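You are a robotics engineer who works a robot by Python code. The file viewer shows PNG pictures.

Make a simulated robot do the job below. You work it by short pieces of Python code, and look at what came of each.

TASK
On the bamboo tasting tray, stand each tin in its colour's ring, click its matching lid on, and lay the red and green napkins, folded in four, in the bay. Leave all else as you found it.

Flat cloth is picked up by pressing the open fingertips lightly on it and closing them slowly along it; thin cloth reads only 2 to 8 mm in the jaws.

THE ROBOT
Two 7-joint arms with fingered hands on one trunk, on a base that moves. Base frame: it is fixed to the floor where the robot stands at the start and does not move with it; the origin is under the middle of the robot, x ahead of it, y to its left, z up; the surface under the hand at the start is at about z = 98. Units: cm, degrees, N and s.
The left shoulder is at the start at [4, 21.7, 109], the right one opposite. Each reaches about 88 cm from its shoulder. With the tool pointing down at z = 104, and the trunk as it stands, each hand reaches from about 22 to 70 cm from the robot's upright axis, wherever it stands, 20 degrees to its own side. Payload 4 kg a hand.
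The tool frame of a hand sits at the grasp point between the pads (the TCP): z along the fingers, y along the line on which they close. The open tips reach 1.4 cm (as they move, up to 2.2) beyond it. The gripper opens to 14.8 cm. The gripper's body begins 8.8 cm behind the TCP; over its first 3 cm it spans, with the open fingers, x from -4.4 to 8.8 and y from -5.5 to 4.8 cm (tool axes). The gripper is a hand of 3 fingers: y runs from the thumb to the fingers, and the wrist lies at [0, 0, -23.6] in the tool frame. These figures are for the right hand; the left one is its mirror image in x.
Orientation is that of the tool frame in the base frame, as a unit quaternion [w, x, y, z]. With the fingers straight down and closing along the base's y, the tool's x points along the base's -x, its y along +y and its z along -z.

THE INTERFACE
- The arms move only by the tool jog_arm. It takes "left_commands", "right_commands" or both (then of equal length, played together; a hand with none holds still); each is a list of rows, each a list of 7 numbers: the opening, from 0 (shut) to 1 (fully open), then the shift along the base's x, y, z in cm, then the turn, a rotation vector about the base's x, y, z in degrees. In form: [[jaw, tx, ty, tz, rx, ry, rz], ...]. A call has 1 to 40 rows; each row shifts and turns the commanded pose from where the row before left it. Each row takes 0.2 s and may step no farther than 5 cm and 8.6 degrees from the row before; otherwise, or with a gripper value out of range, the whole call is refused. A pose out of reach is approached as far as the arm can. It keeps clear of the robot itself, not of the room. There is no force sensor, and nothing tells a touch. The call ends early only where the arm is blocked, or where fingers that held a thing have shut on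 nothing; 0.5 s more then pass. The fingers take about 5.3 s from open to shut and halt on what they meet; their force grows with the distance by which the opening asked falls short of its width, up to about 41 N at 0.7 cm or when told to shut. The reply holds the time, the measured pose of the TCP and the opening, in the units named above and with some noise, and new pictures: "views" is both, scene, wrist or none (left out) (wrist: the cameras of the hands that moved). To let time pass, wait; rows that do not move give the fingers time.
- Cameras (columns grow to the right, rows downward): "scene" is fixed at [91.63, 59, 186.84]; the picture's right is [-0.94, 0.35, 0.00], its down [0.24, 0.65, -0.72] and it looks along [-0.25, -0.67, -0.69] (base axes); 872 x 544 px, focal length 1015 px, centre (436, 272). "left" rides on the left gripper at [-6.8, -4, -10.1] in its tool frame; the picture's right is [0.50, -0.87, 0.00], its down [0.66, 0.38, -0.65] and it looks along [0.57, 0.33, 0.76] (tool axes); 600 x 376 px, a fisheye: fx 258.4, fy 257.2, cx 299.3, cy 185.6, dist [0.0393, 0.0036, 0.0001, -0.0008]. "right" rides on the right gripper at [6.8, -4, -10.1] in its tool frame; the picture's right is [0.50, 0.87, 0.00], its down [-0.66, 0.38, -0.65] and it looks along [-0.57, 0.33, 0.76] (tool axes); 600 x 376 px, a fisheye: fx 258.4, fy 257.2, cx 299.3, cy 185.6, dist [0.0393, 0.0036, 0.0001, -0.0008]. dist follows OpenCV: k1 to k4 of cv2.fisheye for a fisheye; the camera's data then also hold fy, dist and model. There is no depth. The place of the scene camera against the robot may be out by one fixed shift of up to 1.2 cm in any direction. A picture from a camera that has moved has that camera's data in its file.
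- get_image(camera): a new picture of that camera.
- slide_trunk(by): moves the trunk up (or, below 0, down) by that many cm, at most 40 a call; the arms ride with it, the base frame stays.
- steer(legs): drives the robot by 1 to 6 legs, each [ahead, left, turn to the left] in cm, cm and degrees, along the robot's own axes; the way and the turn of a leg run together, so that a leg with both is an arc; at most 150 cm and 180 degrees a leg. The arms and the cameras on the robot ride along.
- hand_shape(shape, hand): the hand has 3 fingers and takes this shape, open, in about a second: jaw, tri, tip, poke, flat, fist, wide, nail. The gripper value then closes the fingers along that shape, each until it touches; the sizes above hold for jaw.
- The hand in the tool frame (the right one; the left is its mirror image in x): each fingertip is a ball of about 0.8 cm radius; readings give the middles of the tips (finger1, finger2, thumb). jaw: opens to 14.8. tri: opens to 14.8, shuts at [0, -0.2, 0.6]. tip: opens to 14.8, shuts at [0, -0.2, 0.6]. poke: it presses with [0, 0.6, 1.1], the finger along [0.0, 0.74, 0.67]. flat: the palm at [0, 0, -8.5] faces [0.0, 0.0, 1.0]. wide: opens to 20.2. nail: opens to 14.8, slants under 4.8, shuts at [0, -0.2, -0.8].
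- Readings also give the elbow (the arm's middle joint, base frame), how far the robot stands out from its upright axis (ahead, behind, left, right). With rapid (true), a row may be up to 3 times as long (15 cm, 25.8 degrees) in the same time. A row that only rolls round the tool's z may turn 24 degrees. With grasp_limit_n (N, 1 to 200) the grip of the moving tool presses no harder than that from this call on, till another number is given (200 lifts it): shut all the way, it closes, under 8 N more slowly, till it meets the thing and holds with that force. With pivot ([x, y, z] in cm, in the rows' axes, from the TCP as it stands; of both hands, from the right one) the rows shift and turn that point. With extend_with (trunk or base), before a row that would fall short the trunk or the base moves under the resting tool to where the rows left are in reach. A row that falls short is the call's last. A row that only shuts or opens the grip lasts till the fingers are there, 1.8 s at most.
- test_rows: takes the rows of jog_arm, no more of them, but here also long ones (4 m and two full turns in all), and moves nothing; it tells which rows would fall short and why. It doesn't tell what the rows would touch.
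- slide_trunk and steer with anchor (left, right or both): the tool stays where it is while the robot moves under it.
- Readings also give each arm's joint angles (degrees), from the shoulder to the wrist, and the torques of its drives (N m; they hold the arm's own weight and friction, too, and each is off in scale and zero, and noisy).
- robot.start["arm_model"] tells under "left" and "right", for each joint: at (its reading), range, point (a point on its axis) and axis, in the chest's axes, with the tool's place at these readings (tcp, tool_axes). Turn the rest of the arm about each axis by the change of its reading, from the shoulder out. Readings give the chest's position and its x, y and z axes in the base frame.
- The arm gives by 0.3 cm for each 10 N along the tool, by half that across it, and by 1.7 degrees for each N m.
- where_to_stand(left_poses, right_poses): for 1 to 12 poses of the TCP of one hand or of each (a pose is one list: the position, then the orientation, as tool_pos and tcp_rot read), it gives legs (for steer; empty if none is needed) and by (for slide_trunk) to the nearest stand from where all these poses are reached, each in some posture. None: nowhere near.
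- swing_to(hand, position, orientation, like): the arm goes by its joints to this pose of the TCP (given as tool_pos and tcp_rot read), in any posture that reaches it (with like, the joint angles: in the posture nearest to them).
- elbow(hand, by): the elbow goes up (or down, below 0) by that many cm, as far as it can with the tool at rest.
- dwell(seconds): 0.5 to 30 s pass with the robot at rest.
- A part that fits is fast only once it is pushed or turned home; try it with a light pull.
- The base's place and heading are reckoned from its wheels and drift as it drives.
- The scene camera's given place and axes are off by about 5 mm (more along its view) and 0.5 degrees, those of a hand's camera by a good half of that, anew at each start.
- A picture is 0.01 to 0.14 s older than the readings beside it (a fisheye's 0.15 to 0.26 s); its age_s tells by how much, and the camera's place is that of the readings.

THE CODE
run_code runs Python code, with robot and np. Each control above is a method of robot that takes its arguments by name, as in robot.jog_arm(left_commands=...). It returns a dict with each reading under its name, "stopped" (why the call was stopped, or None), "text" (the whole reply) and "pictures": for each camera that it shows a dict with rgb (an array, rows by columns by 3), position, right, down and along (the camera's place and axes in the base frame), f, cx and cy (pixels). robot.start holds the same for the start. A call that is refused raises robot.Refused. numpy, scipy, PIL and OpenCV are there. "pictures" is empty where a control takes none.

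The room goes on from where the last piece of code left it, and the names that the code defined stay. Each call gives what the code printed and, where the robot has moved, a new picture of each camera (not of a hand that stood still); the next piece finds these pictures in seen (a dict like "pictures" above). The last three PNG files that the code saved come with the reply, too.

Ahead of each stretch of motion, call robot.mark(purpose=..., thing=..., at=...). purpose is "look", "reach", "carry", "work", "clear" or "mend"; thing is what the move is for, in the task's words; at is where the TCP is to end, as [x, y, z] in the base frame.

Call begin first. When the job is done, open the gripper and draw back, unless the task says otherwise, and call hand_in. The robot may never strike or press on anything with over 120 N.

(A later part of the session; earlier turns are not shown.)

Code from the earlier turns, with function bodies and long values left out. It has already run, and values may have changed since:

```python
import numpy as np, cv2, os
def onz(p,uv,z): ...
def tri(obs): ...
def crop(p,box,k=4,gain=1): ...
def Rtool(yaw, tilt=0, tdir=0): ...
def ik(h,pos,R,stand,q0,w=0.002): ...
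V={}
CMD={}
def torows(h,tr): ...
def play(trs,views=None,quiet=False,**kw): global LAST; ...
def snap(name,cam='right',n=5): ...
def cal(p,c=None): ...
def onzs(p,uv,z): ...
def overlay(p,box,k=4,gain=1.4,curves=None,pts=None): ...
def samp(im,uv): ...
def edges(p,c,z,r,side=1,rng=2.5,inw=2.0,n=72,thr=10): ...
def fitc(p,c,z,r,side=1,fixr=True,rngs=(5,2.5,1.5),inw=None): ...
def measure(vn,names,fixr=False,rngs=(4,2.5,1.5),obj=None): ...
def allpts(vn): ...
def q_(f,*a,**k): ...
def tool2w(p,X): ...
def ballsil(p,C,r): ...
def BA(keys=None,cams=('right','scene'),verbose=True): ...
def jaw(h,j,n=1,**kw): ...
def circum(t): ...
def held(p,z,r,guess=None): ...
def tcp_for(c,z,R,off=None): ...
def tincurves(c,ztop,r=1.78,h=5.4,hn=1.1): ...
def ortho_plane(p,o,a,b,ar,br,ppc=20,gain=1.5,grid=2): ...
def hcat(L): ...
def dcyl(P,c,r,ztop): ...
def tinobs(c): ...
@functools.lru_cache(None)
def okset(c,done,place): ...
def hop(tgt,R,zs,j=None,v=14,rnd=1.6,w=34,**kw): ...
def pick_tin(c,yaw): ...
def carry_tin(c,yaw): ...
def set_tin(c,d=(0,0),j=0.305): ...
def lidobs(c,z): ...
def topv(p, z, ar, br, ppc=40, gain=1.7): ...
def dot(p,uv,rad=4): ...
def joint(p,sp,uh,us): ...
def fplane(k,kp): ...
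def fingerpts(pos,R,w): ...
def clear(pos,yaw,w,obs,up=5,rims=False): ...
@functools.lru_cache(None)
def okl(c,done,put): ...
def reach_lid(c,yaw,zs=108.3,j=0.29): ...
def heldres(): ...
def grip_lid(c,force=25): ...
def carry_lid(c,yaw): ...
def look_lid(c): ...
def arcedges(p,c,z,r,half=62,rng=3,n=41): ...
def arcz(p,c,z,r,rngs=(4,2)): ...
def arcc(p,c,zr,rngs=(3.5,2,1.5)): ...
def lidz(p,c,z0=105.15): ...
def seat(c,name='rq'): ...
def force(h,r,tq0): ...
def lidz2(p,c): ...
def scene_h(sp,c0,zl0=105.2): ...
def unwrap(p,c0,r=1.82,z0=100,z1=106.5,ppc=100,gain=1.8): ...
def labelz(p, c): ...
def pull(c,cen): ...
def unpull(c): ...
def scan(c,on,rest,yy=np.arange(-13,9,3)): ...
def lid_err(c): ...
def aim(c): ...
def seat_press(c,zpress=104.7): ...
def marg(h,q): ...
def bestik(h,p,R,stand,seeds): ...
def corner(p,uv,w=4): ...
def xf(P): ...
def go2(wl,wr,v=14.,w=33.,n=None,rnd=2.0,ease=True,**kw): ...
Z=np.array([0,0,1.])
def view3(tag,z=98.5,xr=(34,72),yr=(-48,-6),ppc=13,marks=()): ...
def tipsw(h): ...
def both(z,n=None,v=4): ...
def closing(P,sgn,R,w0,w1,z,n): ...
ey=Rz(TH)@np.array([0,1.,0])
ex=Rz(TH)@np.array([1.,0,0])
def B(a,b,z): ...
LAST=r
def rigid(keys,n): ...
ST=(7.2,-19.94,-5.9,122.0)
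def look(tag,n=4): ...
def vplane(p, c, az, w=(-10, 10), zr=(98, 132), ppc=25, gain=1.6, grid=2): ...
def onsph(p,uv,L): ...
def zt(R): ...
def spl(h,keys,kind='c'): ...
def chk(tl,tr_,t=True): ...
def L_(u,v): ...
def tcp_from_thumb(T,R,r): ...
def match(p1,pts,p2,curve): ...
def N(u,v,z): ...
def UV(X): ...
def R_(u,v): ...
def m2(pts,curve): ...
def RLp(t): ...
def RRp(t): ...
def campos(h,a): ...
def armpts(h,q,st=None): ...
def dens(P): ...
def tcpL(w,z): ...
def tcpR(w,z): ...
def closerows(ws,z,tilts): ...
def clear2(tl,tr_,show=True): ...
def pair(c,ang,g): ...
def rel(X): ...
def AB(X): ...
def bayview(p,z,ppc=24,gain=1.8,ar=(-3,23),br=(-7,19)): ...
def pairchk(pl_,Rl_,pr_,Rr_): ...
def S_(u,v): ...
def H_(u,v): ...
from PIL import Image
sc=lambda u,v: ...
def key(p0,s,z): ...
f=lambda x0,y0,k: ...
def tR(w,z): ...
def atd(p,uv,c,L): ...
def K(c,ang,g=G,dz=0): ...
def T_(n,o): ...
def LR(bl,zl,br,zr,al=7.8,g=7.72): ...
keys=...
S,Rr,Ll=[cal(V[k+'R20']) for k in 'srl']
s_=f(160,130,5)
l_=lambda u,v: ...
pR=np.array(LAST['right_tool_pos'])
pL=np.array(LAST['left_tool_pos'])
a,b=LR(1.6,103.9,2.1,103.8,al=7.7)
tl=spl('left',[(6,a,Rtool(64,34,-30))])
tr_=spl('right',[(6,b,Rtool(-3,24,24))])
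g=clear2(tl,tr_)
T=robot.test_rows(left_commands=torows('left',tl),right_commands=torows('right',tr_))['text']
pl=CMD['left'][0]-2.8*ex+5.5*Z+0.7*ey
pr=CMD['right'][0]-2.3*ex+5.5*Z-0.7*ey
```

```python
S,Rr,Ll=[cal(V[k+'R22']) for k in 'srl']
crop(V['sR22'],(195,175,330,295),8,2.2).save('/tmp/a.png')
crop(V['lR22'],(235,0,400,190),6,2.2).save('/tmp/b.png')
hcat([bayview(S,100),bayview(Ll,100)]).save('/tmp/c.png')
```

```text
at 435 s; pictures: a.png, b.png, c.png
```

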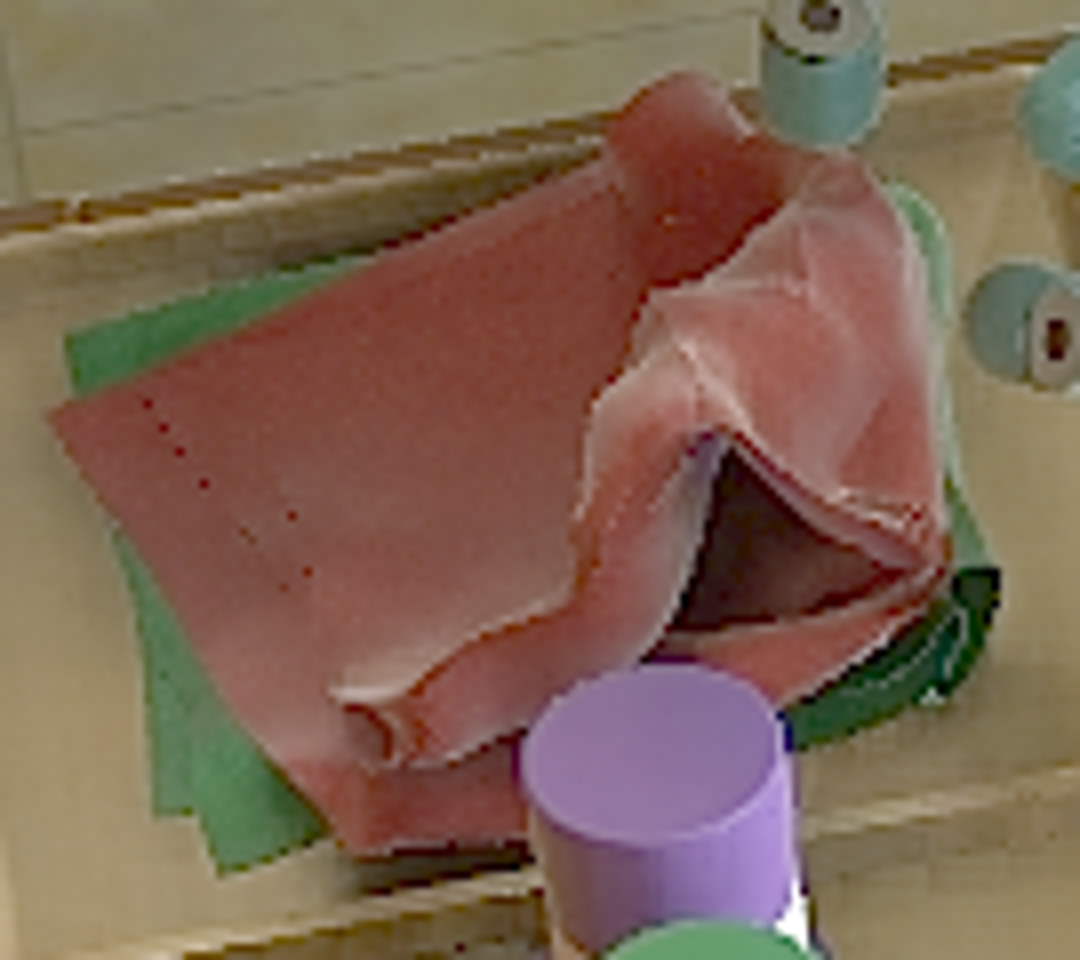

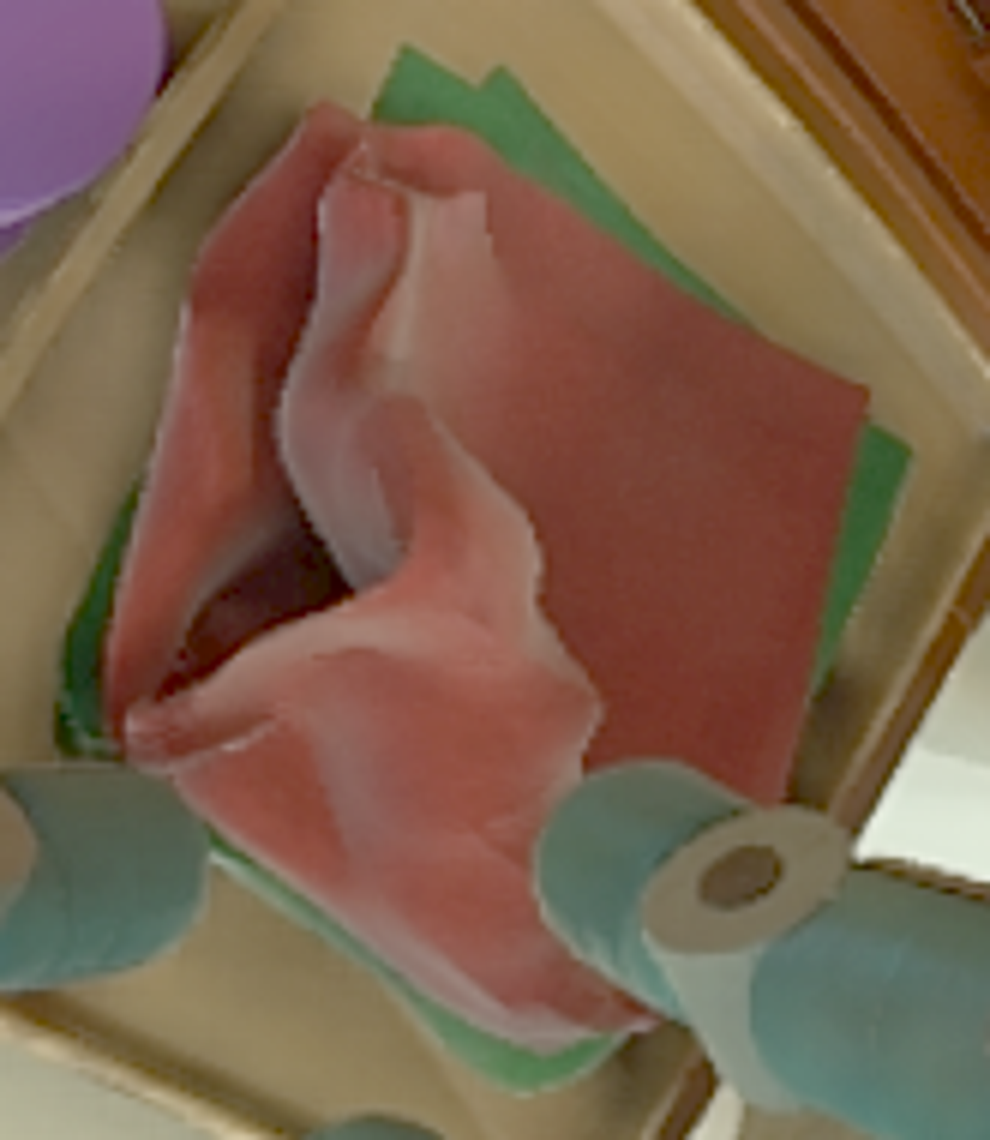

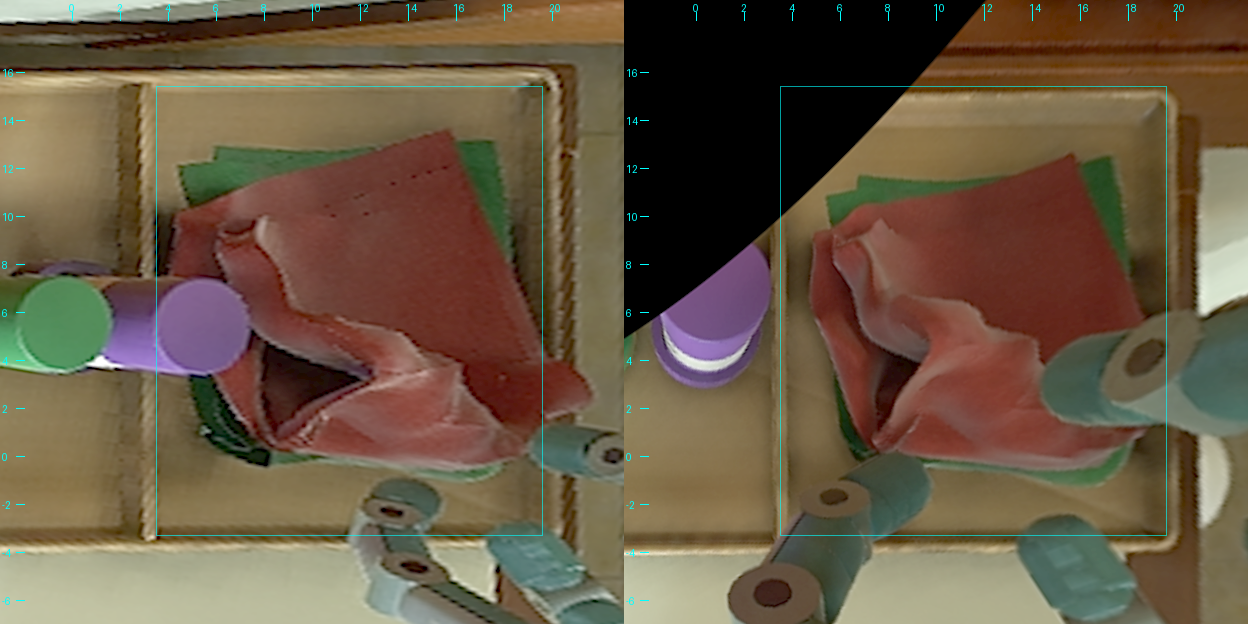

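```python
s_=f(195,175,8);l_=f(235,0,6);r_=f(130,0,2)
T_('peak edge',[(S,s_(722,432)),(Ll,l_(385,585))])
T_('peak top',[(S,s_(675,345)),(Ll,l_(510,640))])
T_('peak top2',[(S,s_(650,292)),(Ll,l_(598,700))])
T_('fold left end',[(S,s_(945,555)),(Ll,l_(130,735))])
T_('top crease end',[(S,s_(330,692)),(Ll,l_(485,195))])
T_('bottom crease end',[(S,s_(352,858)),(Ll,l_(320,103))])
T_('open corner',[(S,s_(47,415)),(Ll,l_(867,388))])
T_('green corner',[(S,s_(66,338)),(Ll,l_(912,450))])
T_('green corner2',[(S,s_(222,873)),(Ll,l_(403,45))])
T_('right loop',[(S,s_(690,70)),(Rr,r_(208,232))])
T_('right loop2',[(S,s_(690,70)),(Rr,r_(218,140))])
T_('green loop',[(S,s_(998,570)),(Ll,l_(95,760))])
print('purple top',[AB(onz(S,s_(655,752),105.15))])
crop(V['rR22'],(215,25,415,185),5,2.4).save('/tmp/a.png')
```

```text
peak edge [  7.8   3.4 103.9] 0.18 dL 1.4 dR 8.2
peak top [  9.5   3.8 104.2] 0.25 dL 2.0 dR 6.4
peak top2 [ 11.4   4.  103.8] 0.21 dL 3.9 dR 4.7
fold left end [  6.9   0.4 101.6] 0.06 dL 5.2 dR 10.3
top crease end [  7.7   9.9 100.1] 0.11 dL 7.7 dR 11.4
bottom crease end [ 5.4 10.  98.8] 0.16 dL 9.0 dR 13.8
open corner [16.8 13.6 98.8] 0.17 dL 14.6 dR 11.8
green corner [18.1 13.1 99.3] 0.15 dL 14.9 dR 11.3
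green corner2 [ 6.  12.  98.3] 0.18 dL 10.6 dR 14.6
right loop [ 18.6   3.3 103.5] 1.07 dL 11.0 dR 3.3
right loop2 [ 19.9   2.4 101.4] 0.04 dL 12.8 dR 5.8
green loop [  6.7  -0.2 101.3] 0.09 dL 5.8 dR 10.7
purple top [array([[ -0.1,   5.6, 105.2]])]
at 435 s; pictures: a.png
```

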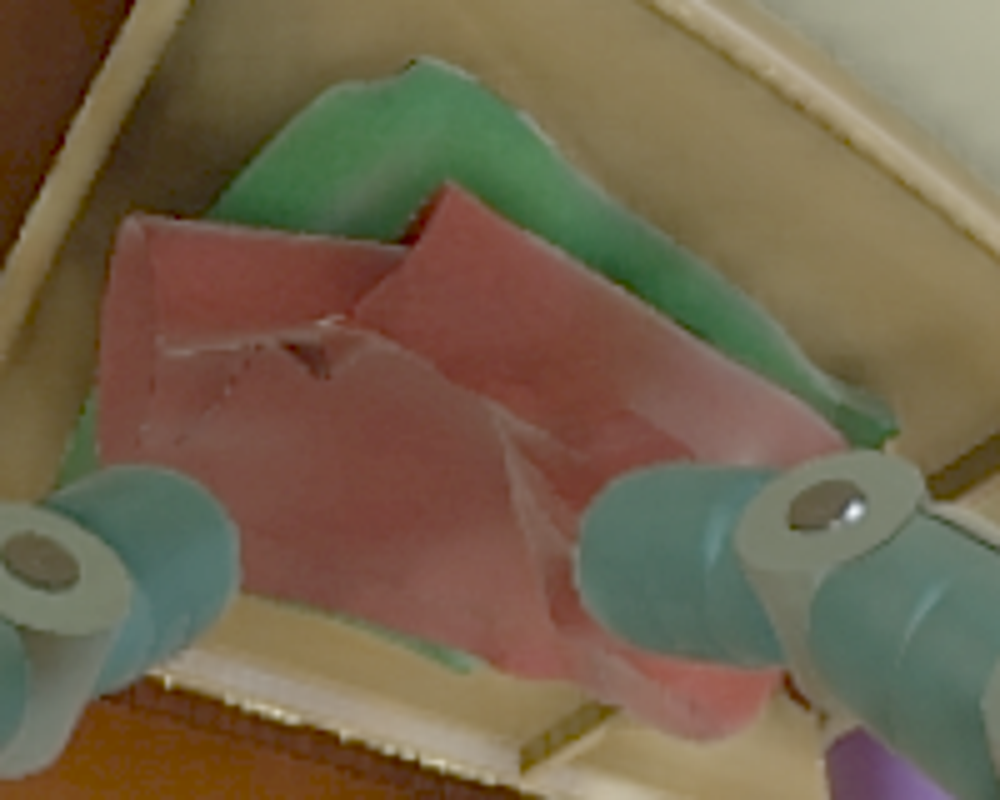

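```python
Rp=Rtool(82,32,-12)
tl=spl('left',[(4,B(7.6,1.0,109.6),Rtool(69,33.5,-25)),(9,B(9.3,4.1,107.6),Rtool(80,32,-14)),(13,B(9.6,4.3,104.6),Rp),(18,B(9.6,4.3,102.7),Rp)],'p')
prest=np.array([55,-47,117.])
tr_=spl('right',[(6,B(21.5,-6.5,113.0),Rtool(-5,20,24),7/14.8),(18,prest,Rtool(-8,10,10),1.0)])
chk(tl,tr_,False);g=clear2(tl,tr_)
T=robot.test_rows(left_commands=torows('left',tl),right_commands=torows('right',tr_))['text'];print(T)
print(AB([t[0] for t in tl])[::2]);print(np.round([t[0] for t in tr_][::3],1))
```

```text
gap [ 9.2  9.8 11.  12.6 14.4 16.4 18.3 20.  21.5 22.9 24.2 25.3 26.3 27.  27.7 28.2 28.5 28.6]
left max step 0.98 2.7 min z 102.7
right max step 2.05 1.2 min z 109.47
arm gap 17.4 margins [11. 32.] err 0.0 end [  93.  -12.  -99.   39. -125.   76.   33.] [ 104.   43.  -77.  101. -128.  129.  105.]
every row is in reach
left fingertips at the last pose, as now bent (base frame): [[77.0, -34.6, 101.3], [76.5, -38.7, 101.5], [79.9, -37.0, 103.4]]
right fingertips at the last pose, as now bent (base frame): [[52.9, -45.7, 116.1], [57.6, -46.3, 116.9], [54.7, -50.1, 116.3]]
[[  7.1  -1.  109.4]
 [  7.4   0.3 109.6]
 [  7.9   1.7 109.5]
 [  8.7   3.2 108.7]
 [  9.3   4.1 107.6]
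 [  9.5   4.2 106.1]
 [  9.6   4.3 104.6]
 [  9.6   4.3 103.6]
 [  9.6   4.3 102.8]]
[[ 72.  -42.9 109.5]
 [ 68.7 -45.5 111.3]
 [ 64.  -48.1 113.7]
 [ 60.  -48.7 115.4]
 [ 57.  -48.1 116.4]
 [ 55.3 -47.2 116.9]]
at 435 s; pictures: scene
```

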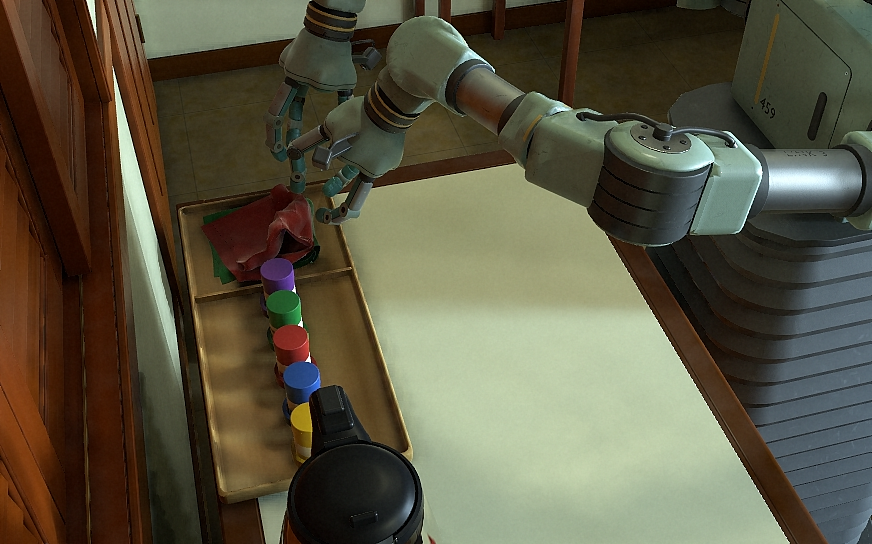

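```python
robot.mark(purpose='work',thing='red napkin (press the fold flat)',at=list(np.round(tl[-1][0],1)))
play({'left':tl,'right':tr_})
print(AB(tipsw('left')))
look('R23',6)
crop(V['sR23'],(190,170,340,300),7,2.2).save('/tmp/a.png')
crop(V['lR23'],(170,0,450,240),4,2.2).save('/tmp/b.png')
```

```text
t 439.7 left pos [77.48, -36.66, 102.58] err [ 0.02  0.01 -0.12] rot [ 0.37  0.13 -0.  ] w 3.29 q [  94  -12 -100   40 -125   76   34] tq [22.16, 1.86, 3.03, -0.94, -0.4, -0.41, 0.02]
t 439.7 right pos [54.89, -47.4, 117.04] err [-0.11 -0.4   0.04] rot [ 0.37  0.27 -0.14] w 14.77 q [ 104   44  -76  102 -129  131  104] tq [14.69, -1.41, 5.95, -1.73, 0.06, -0.08, -0.1]
[[  7.5   3.6 101.3]
 [ 11.7   3.5 101.5]
 [  9.7   6.7 103.3]]
at 440 s; pictures: scene, right, left, a.png, b.png
```

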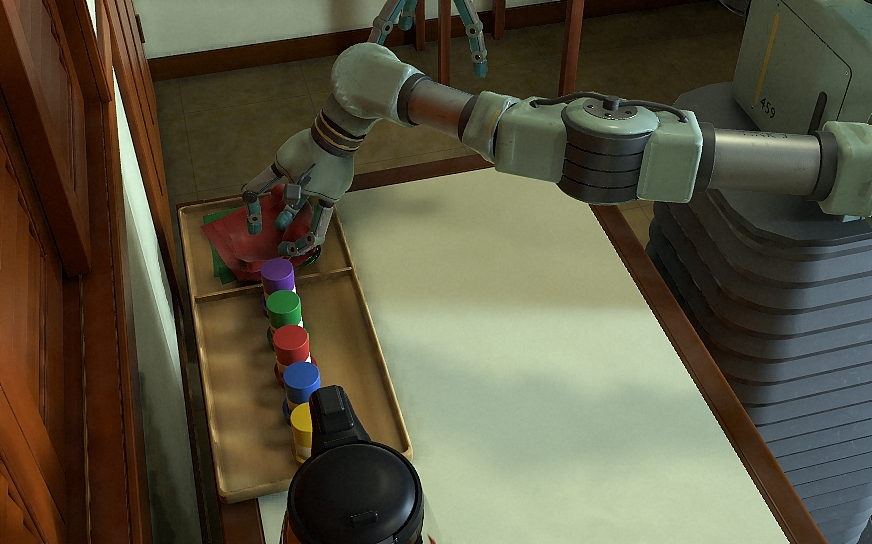

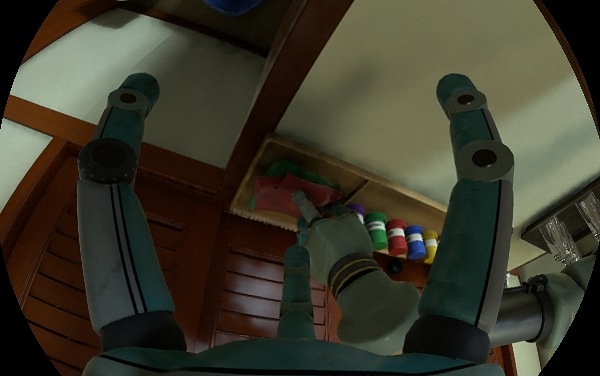

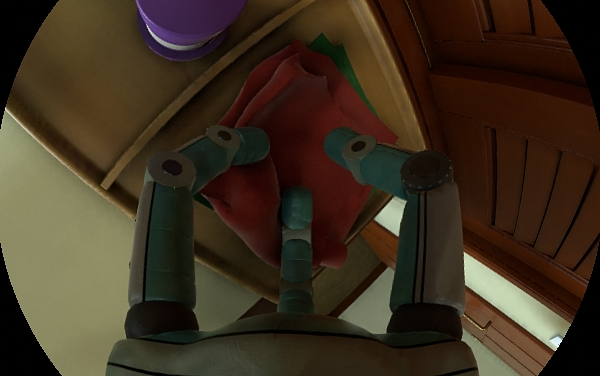

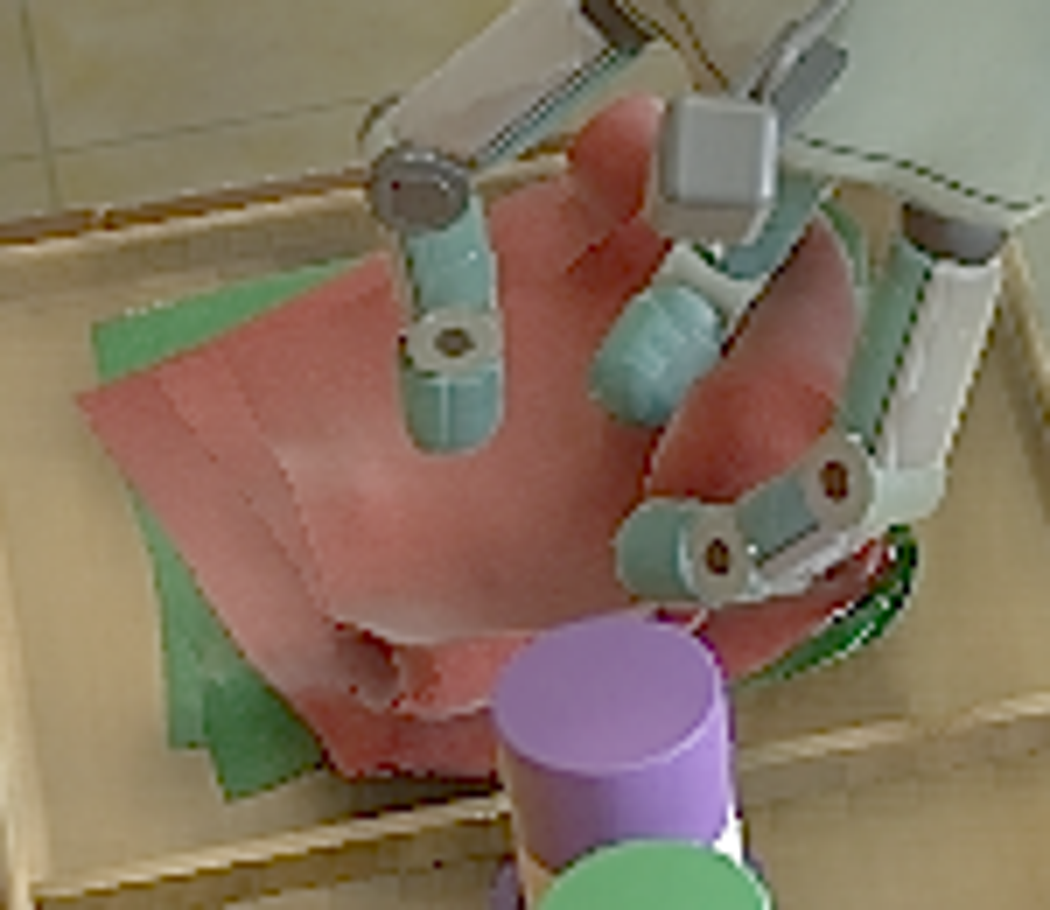

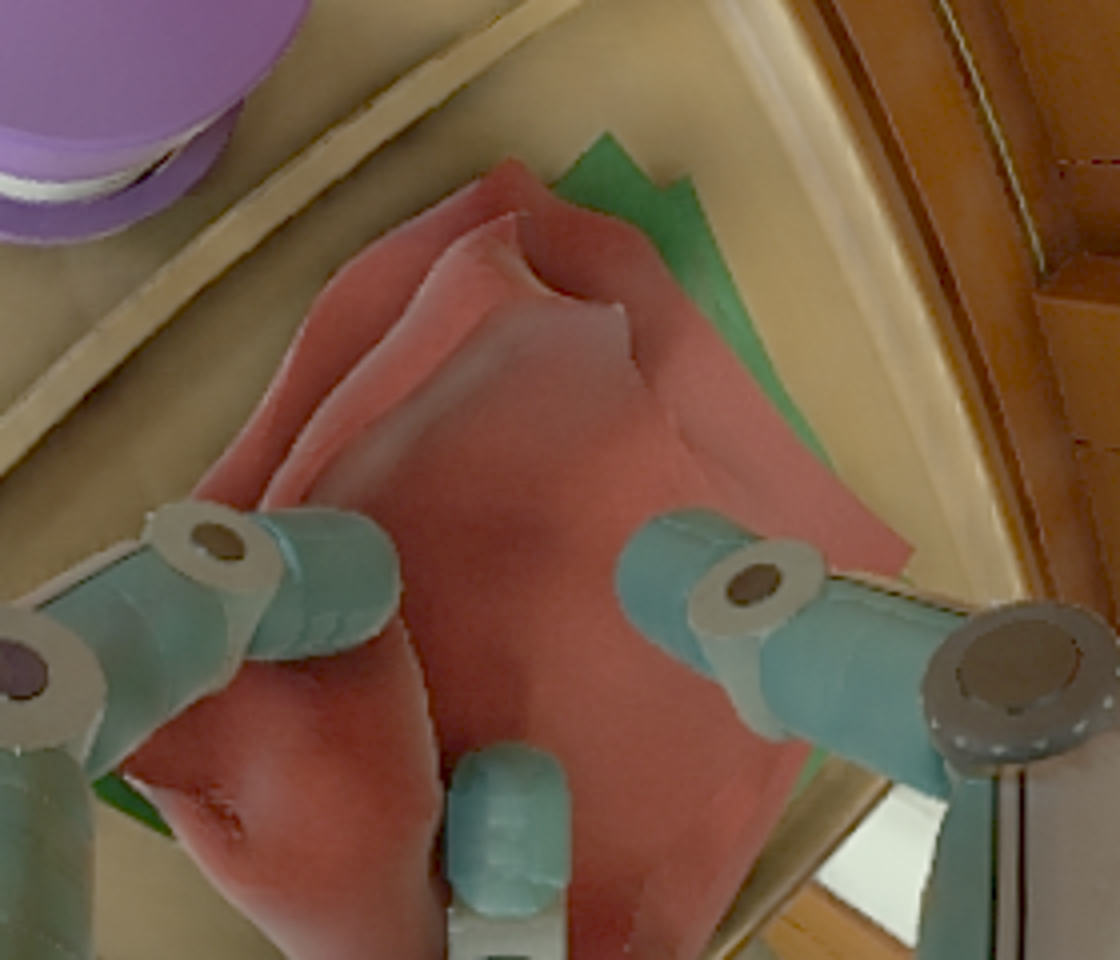

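```python
tl=spl('left',[(7,B(10.0,5.0,108.0),Rtool(82,34,-12))])
T=robot.test_rows(left_commands=torows('left',tl))['text'];print(T)
assert 'short' not in T
robot.mark(purpose='clear',thing='red napkin',at=list(np.round(tl[-1][0],1)))
play({'left':tl})
look('R24',8)
crop(V['sR24'],(195,175,330,295),8,2.2).save('/tmp/a.png')
crop(V['lR24'],(190,10,430,240),4,2.2).save('/tmp/b.png')
crop(V['rR24'],(220,125,380,245),6,2.4).save('/tmp/c.png')
```

```text
every row is in reach
left fingertips at the last pose, as now bent (base frame): [[77.7, -35.0, 106.6], [77.2, -39.2, 106.8], [80.5, -37.5, 108.8]]
t 441.6 left pos [78.08, -37.22, 107.83] err [-0.04 -0.08 -0.17] rot [ 0.14  0.1  -0.02] w 3.29 q [  99  -13  -99   38 -124   78   31] tq [22.32, 3.05, 2.66, -1.18, -0.53, -0.5, 0.03]
at 442 s; pictures: scene, left, a.png, b.png, c.png
```

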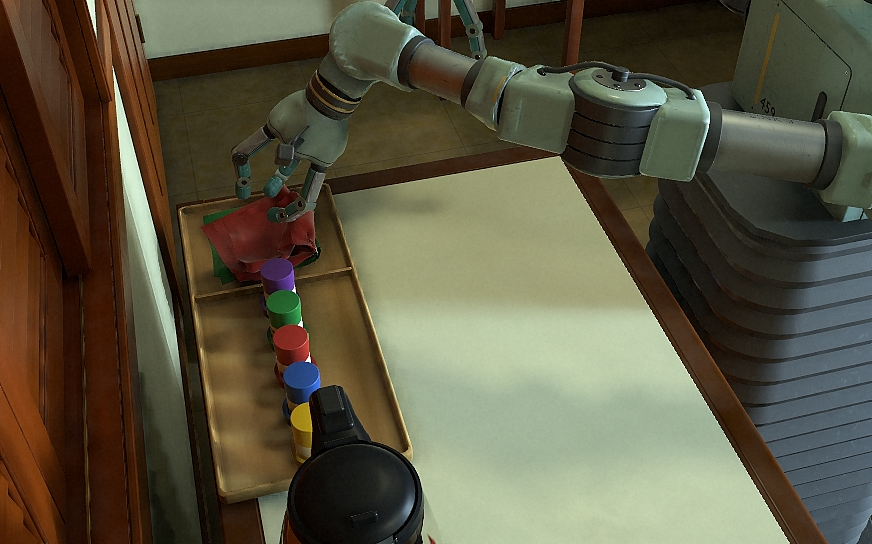

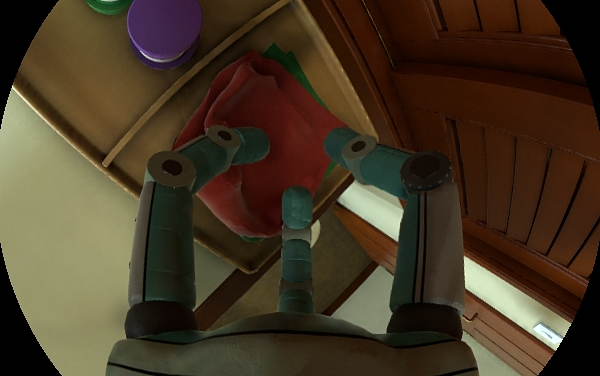

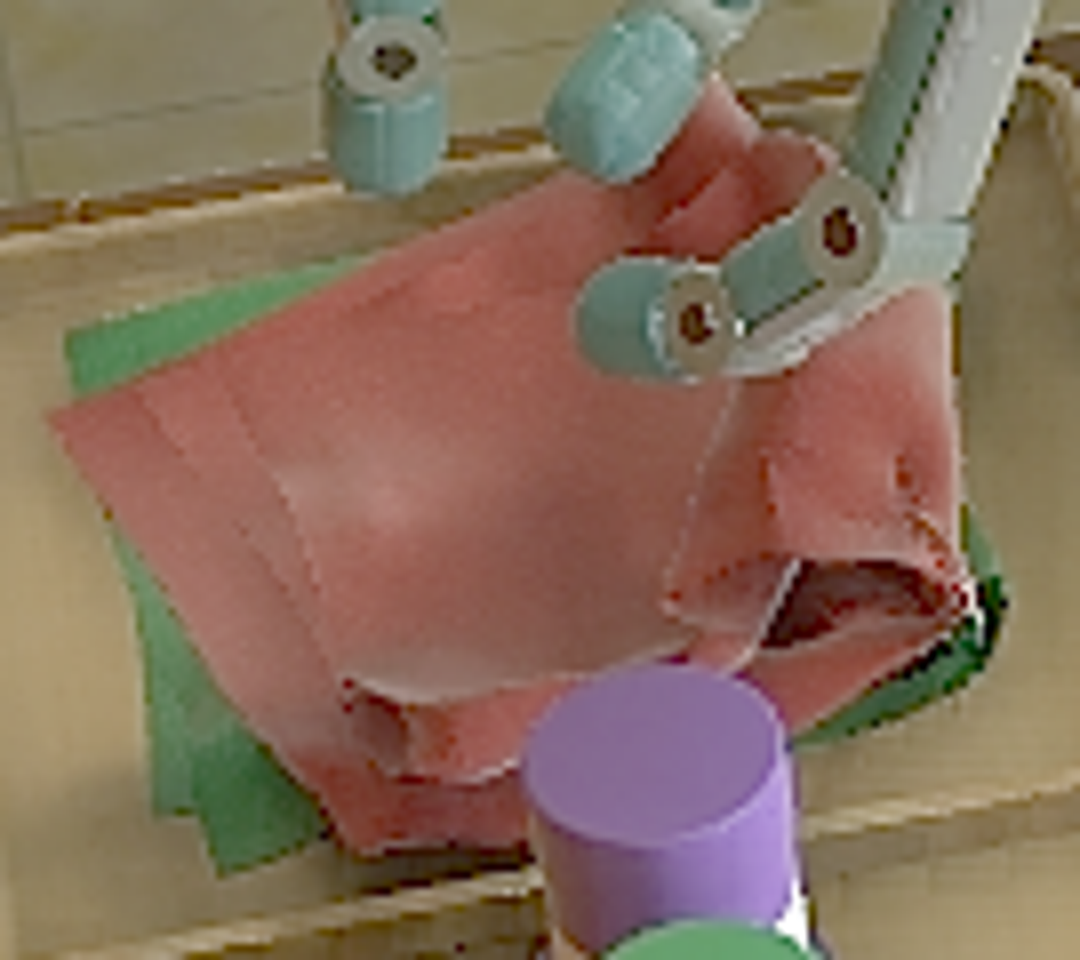

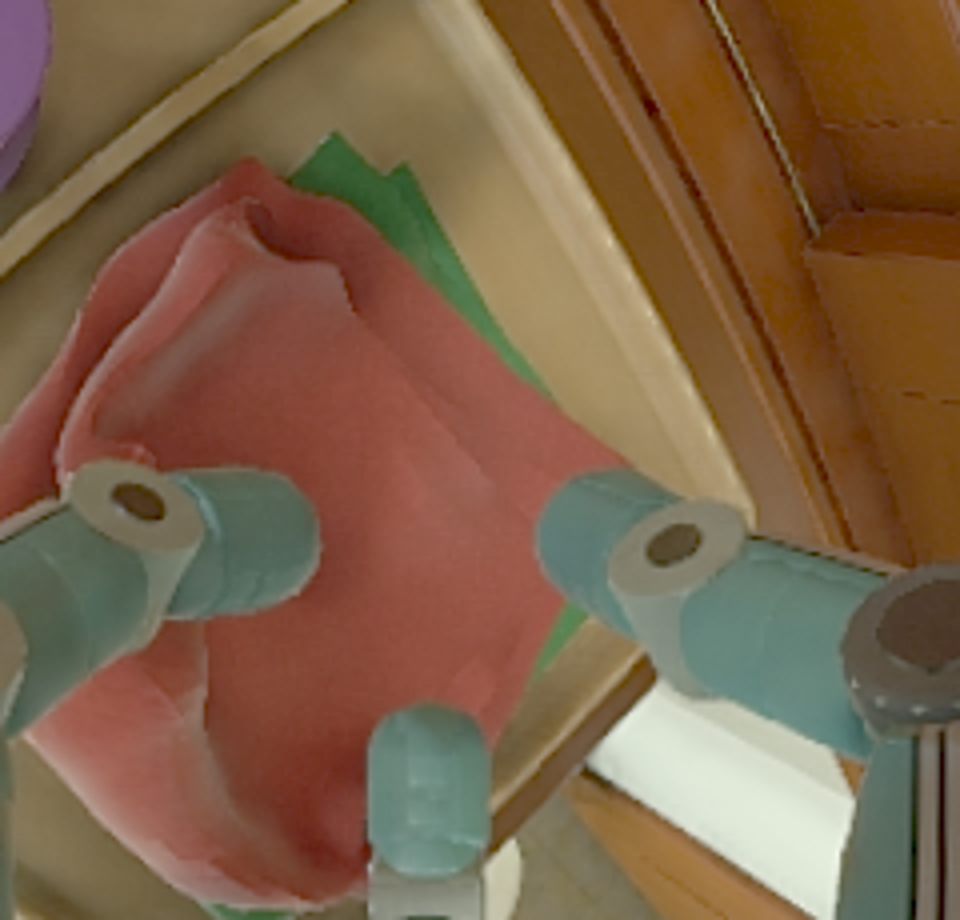

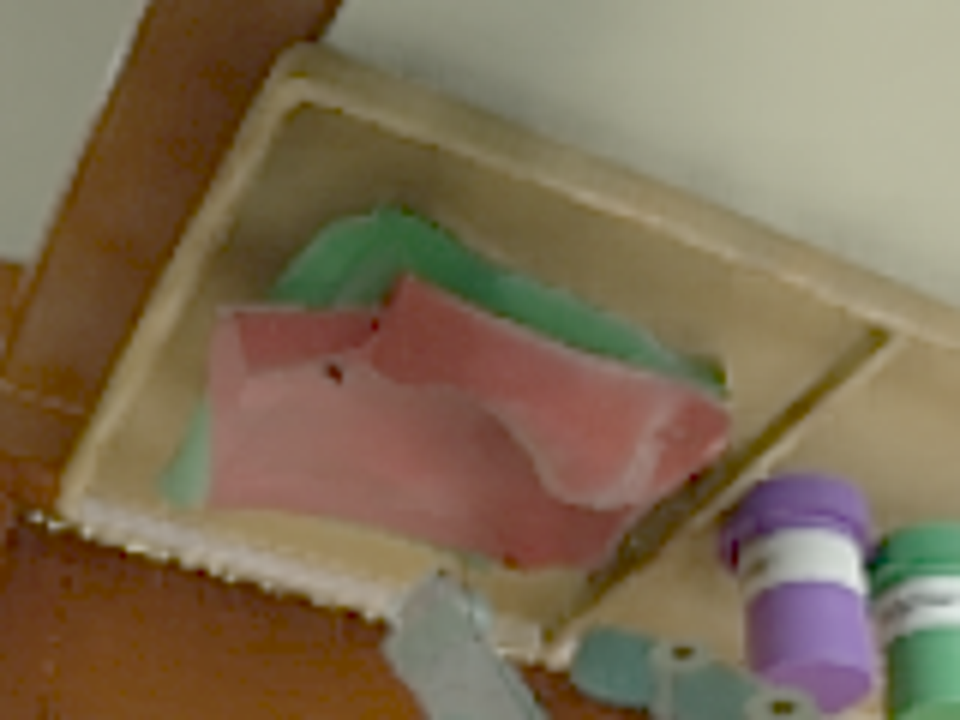

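```python
S,Rr,Ll=[cal(V[k+'R24']) for k in 'srl']
s_=f(195,175,8);l_=f(190,10,4)
for n,uv in (('bottom corner',(47,415)),('top inner',(138,392)),('top outer edge',(215,368)),('top outer edge2',(275,475)),('top crease',(345,682)),('outer side edge',(400,297)),('outer side edge2',(560,285))):
    print(n,AB(onz(S,s_(*uv),99.9))[0])
T_('top crease',[(S,s_(345,682)),(Ll,l_(338,266))])
T_('pleat tip',[(S,s_(665,603)),(Ll,l_(150,450))])
hcat([bayview(S,99.9,gain=2.2),bayview(Ll,99.9,gain=2.2)]).save('/tmp/a.png')
qs=np.array(LAST['left_joint angles'])
for R in [(78,38,-16),(76,40,-18),(74,42,-20),(70,42,-24),(72,45,-22)]:
    for b in (6.8,9.2):
        q,e=ik('left',B(12.3,b,102.3),Rtool(*R),ST,qs);print(R,b,q.round(),round(e,2),round(marg('left',q)))
print(V['rR14']['w'],V['rR14']['tips'],V['lR24']['tips'])
```

```text
bottom corner [15.8 13.6 99.9]
top inner [16.  12.1 99.9]
top outer edge [16.2 10.9 99.9]
top outer edge2 [13.4 10.2 99.9]
top crease [ 8.3  9.8 99.9]
outer side edge [17.2  7.8 99.9]
outer side edge2 [16.8  5.2 99.9]
top crease [  7.7   9.7 100.3] 0.11 dL 7.4 dR 11.2
pleat tip [  7.8   4.7 100.8] 0.04 dL 4.4 dR 9.3
(78, 38, -16) 6.8 [  90.  -18.  -98.   27. -125.   66.   28.] 0.0 5
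(78, 38, -16) 9.2 [  88.  -21.  -91.   16. -128.   62.   21.] 1.16 2
(76, 40, -18) 6.8 [  91.  -14.  -99.   35. -127.   64.   33.] 0.0 9
(76, 40, -18) 9.2 [  88.  -21.  -91.   16. -127.   60.   20.] 0.61 2
(74, 42, -20) 6.8 [  90.  -12.  -99.   40. -130.   62.   36.] 0.0 11
(74, 42, -20) 9.2 [  88.  -21.  -93.   16. -123.   58.   19.] 0.06 2
(70, 42, -24) 6.8 [  90.  -10.  -98.   42. -128.   61.   32.] 0.0 13
(70, 42, -24) 9.2 [  88.  -18.  -94.   20. -120.   57.   16.] 0.0 5
(72, 45, -22) 6.8 [  90.   -9.  -99.   47. -135.   60.   41.] 0.0 14
(72, 45, -22) 9.2 [  88.  -14.  -97.   31. -127.   56.   30.] 0.0 9
5.18 [[2.87, 1.71, 0.62], [-2.9, 1.62, 0.59], [0.05, -3.35, 0.7]] [[-2.08, 1.32, 0.63], [2.08, 1.23, 0.56], [0.0, -2.44, 0.61]]
at 442 s; pictures: a.png
```

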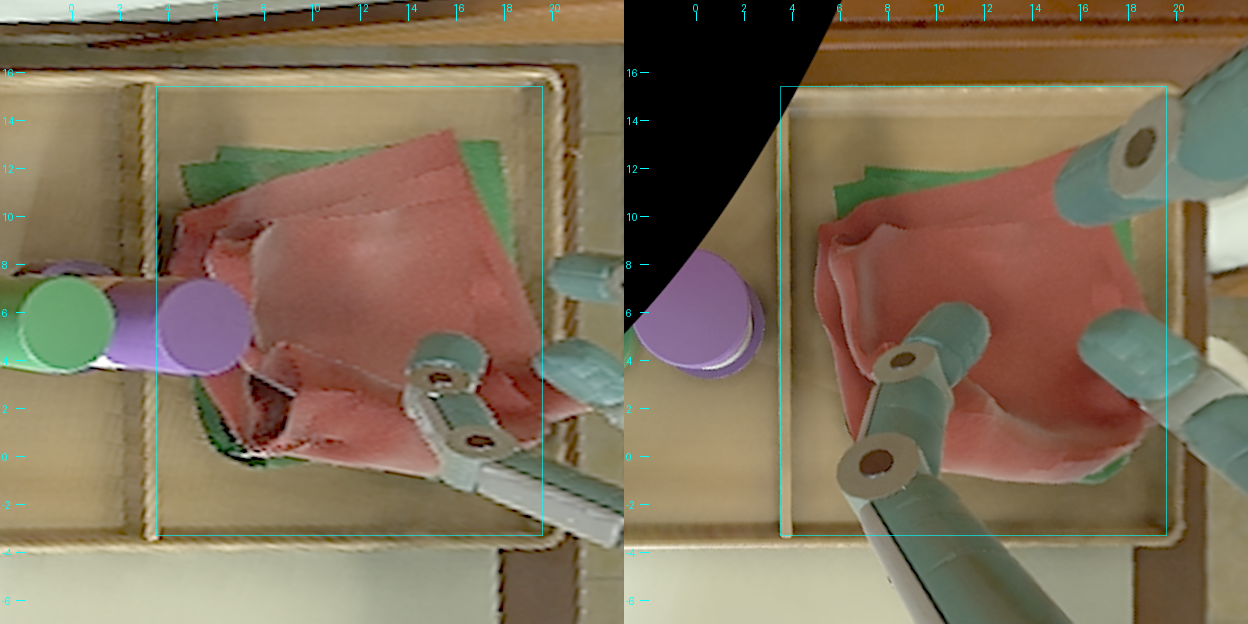

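```python
tl=spl('left',[(6,B(8.8,-1.5,112.8),Rtool(78,28,-14),7/14.8),(18,[56,-20,118],Rtool(70,10,-15),1.0)])
tr_=[tuple(CMD['right'])]*len(tl)
g=clear2(tl,tr_);T=robot.test_rows(left_commands=torows('left',tl))['text'];print(T);print(AB([t[0] for t in tl])[::2])
assert g>13.5 and 'short' not in T
robot.mark(purpose='clear',thing='both hands clear of the tray',at=[56,-20,118])
play({'left':tl})
look('F',10)
S=cal(V['sF'])
crop(V['sF'],(165,170,425,510),3,1.9).save('/tmp/a.png')
hcat([bayview(S,100,gain=2.2),bayview(S,102,gain=2.2)]).save('/tmp/b.png')
hcat([crop(V['lF'],(150,0,600,300),2,2.0),crop(V['rF'],(200,100,480,290),3,2.2)]).save('/tmp/c.png')
```

```text
arm gap 17.5 margins [10. 34.] err 0.0 end [ 119.   20.  -95.   97. -106.  107.   28.] [ 104.   43.  -76.  101. -129.  130.  105.]
every row is in reach
left fingertips at the last pose, as now bent (base frame): [[55.7, -17.7, 117.1], [54.3, -21.6, 117.0], [58.5, -20.9, 117.7]]
[[ 10.    4.8 108.2]
 [ 10.    3.1 109.6]
 [  9.4   0.2 111.7]
 [  7.9  -3.4 113.8]
 [  5.4  -7.2 115.3]
 [  2.4 -11.  116.5]
 [ -0.6 -14.4 117.3]
 [ -3.1 -17.1 117.8]
 [ -4.6 -18.5 118. ]]
t 445.7 left pos [55.95, -20.0, 117.88] err [-0.05  0.   -0.12] rot [ 0.23  0.02 -0.02] w 14.73 q [ 118   20  -94   98 -107  108   28] tq [18.17, 0.58, 4.43, -2.87, -0.3, -0.13, 0.01]
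at 446 s; pictures: scene, left, a.png, b.png, c.png
```

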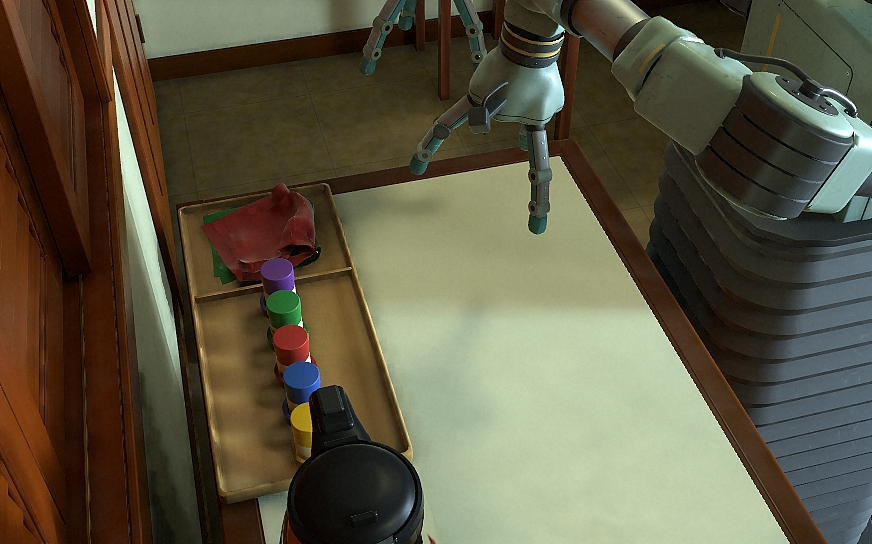

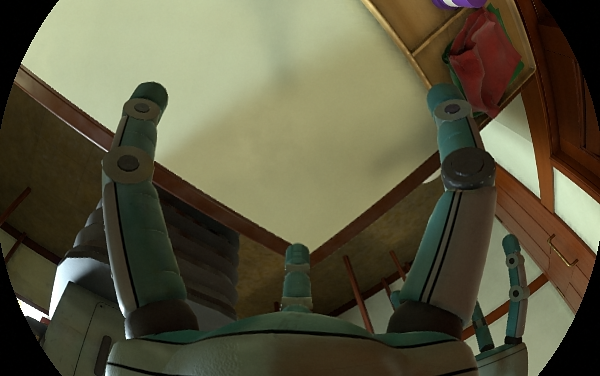

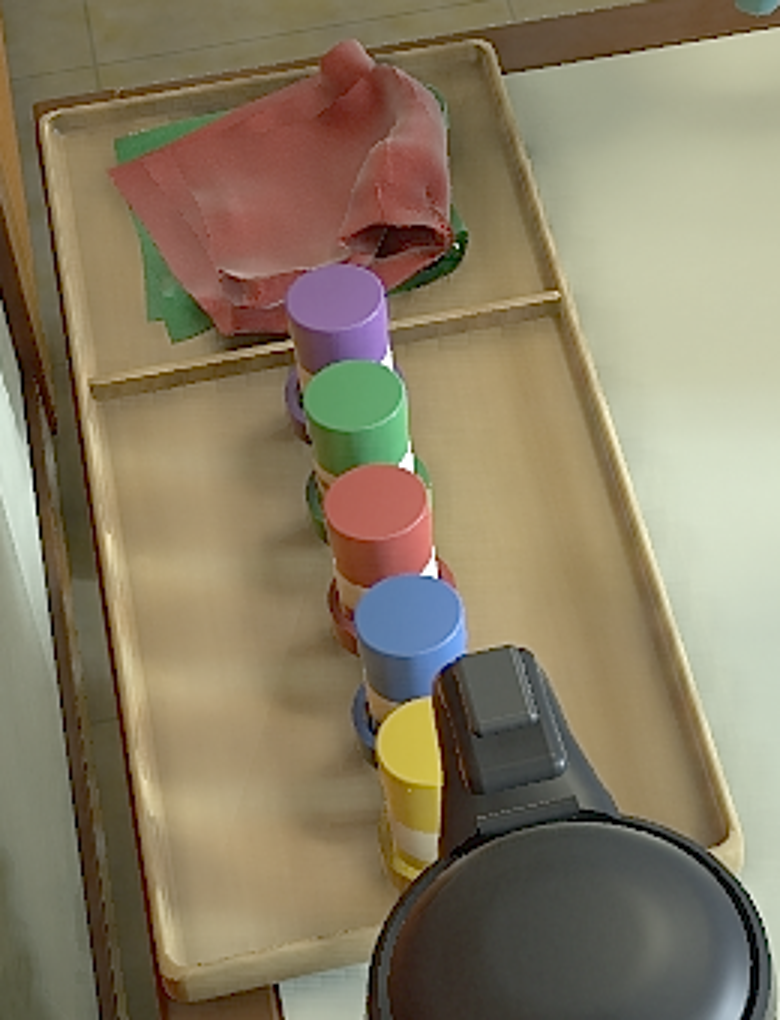

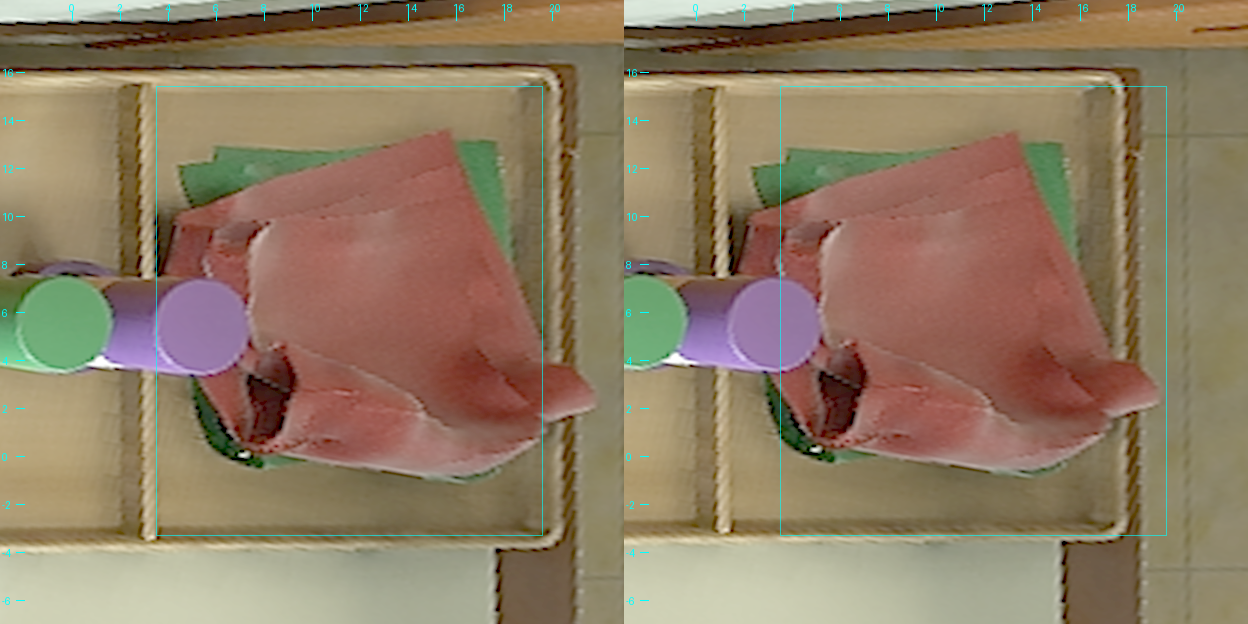

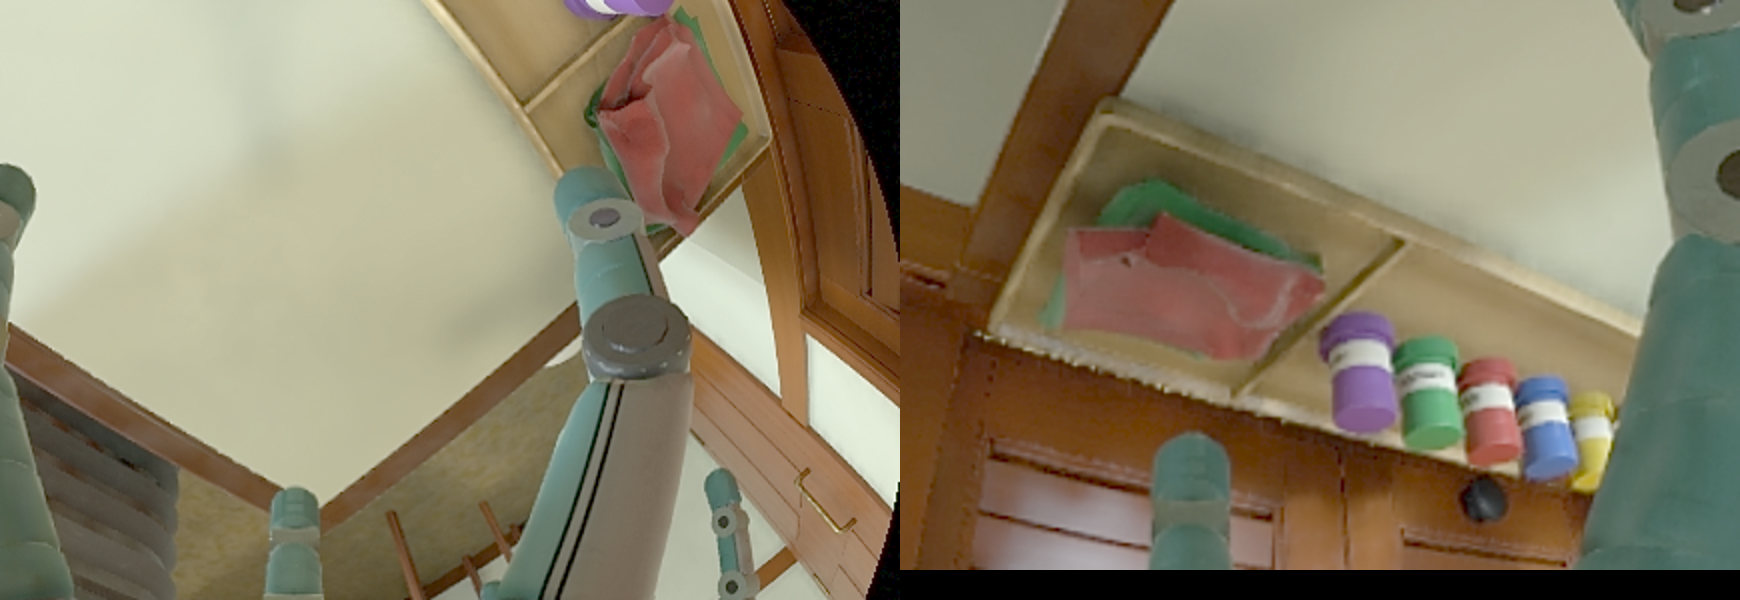

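```python
S,Rr,Ll=[cal(V[k+'F']) for k in 'srl']
s_=f(165,170,3);r_=lambda u,v:f(200,100,3)(u-900,v);l_=f(150,0,2)
for n,o in (('loop end S-R',[(S,s_(352,40)),(Rr,r_(1068,230))]),('loop end S-R b',[(S,s_(352,40)),(Rr,r_(1065,255))]),('loop end L-R',[(Ll,l_(690,234)),(Rr,r_(1068,230))]),
            ('rim corner front',[(S,s_(486,46)),(Rr,r_(1105,105))]),('rim corner back',[(S,s_(42,118)),(Rr,r_(993,328))]),('outer loop',[(S,s_(440,100)),(Rr,r_(1160,213))])):
    X,e=tri(o);print(n,AB(X)[0],np.round(e[0],2))
hcat([Image.fromarray(robot.start['pictures']['scene']['rgb']),Image.fromarray(V['sF']['rgb'])]).save('/tmp/a.png')
bayview(Rr,101.8,gain=2.2).save('/tmp/b.png')
```

```text
loop end S-R [ 19.9   2.3 101.5] 0.01
loop end S-R b [ 19.4   2.6 102.3] 0.45
loop end L-R [ 19.8   2.4 101.2] 0.12
rim corner front [20.8 -3.7 99.1] 0.06
rim corner back [20.4 16.  99.5] 0.12
outer loop [ 16.1  -0.6 100.7] 0.34
at 446 s; pictures: a.png, b.png
```

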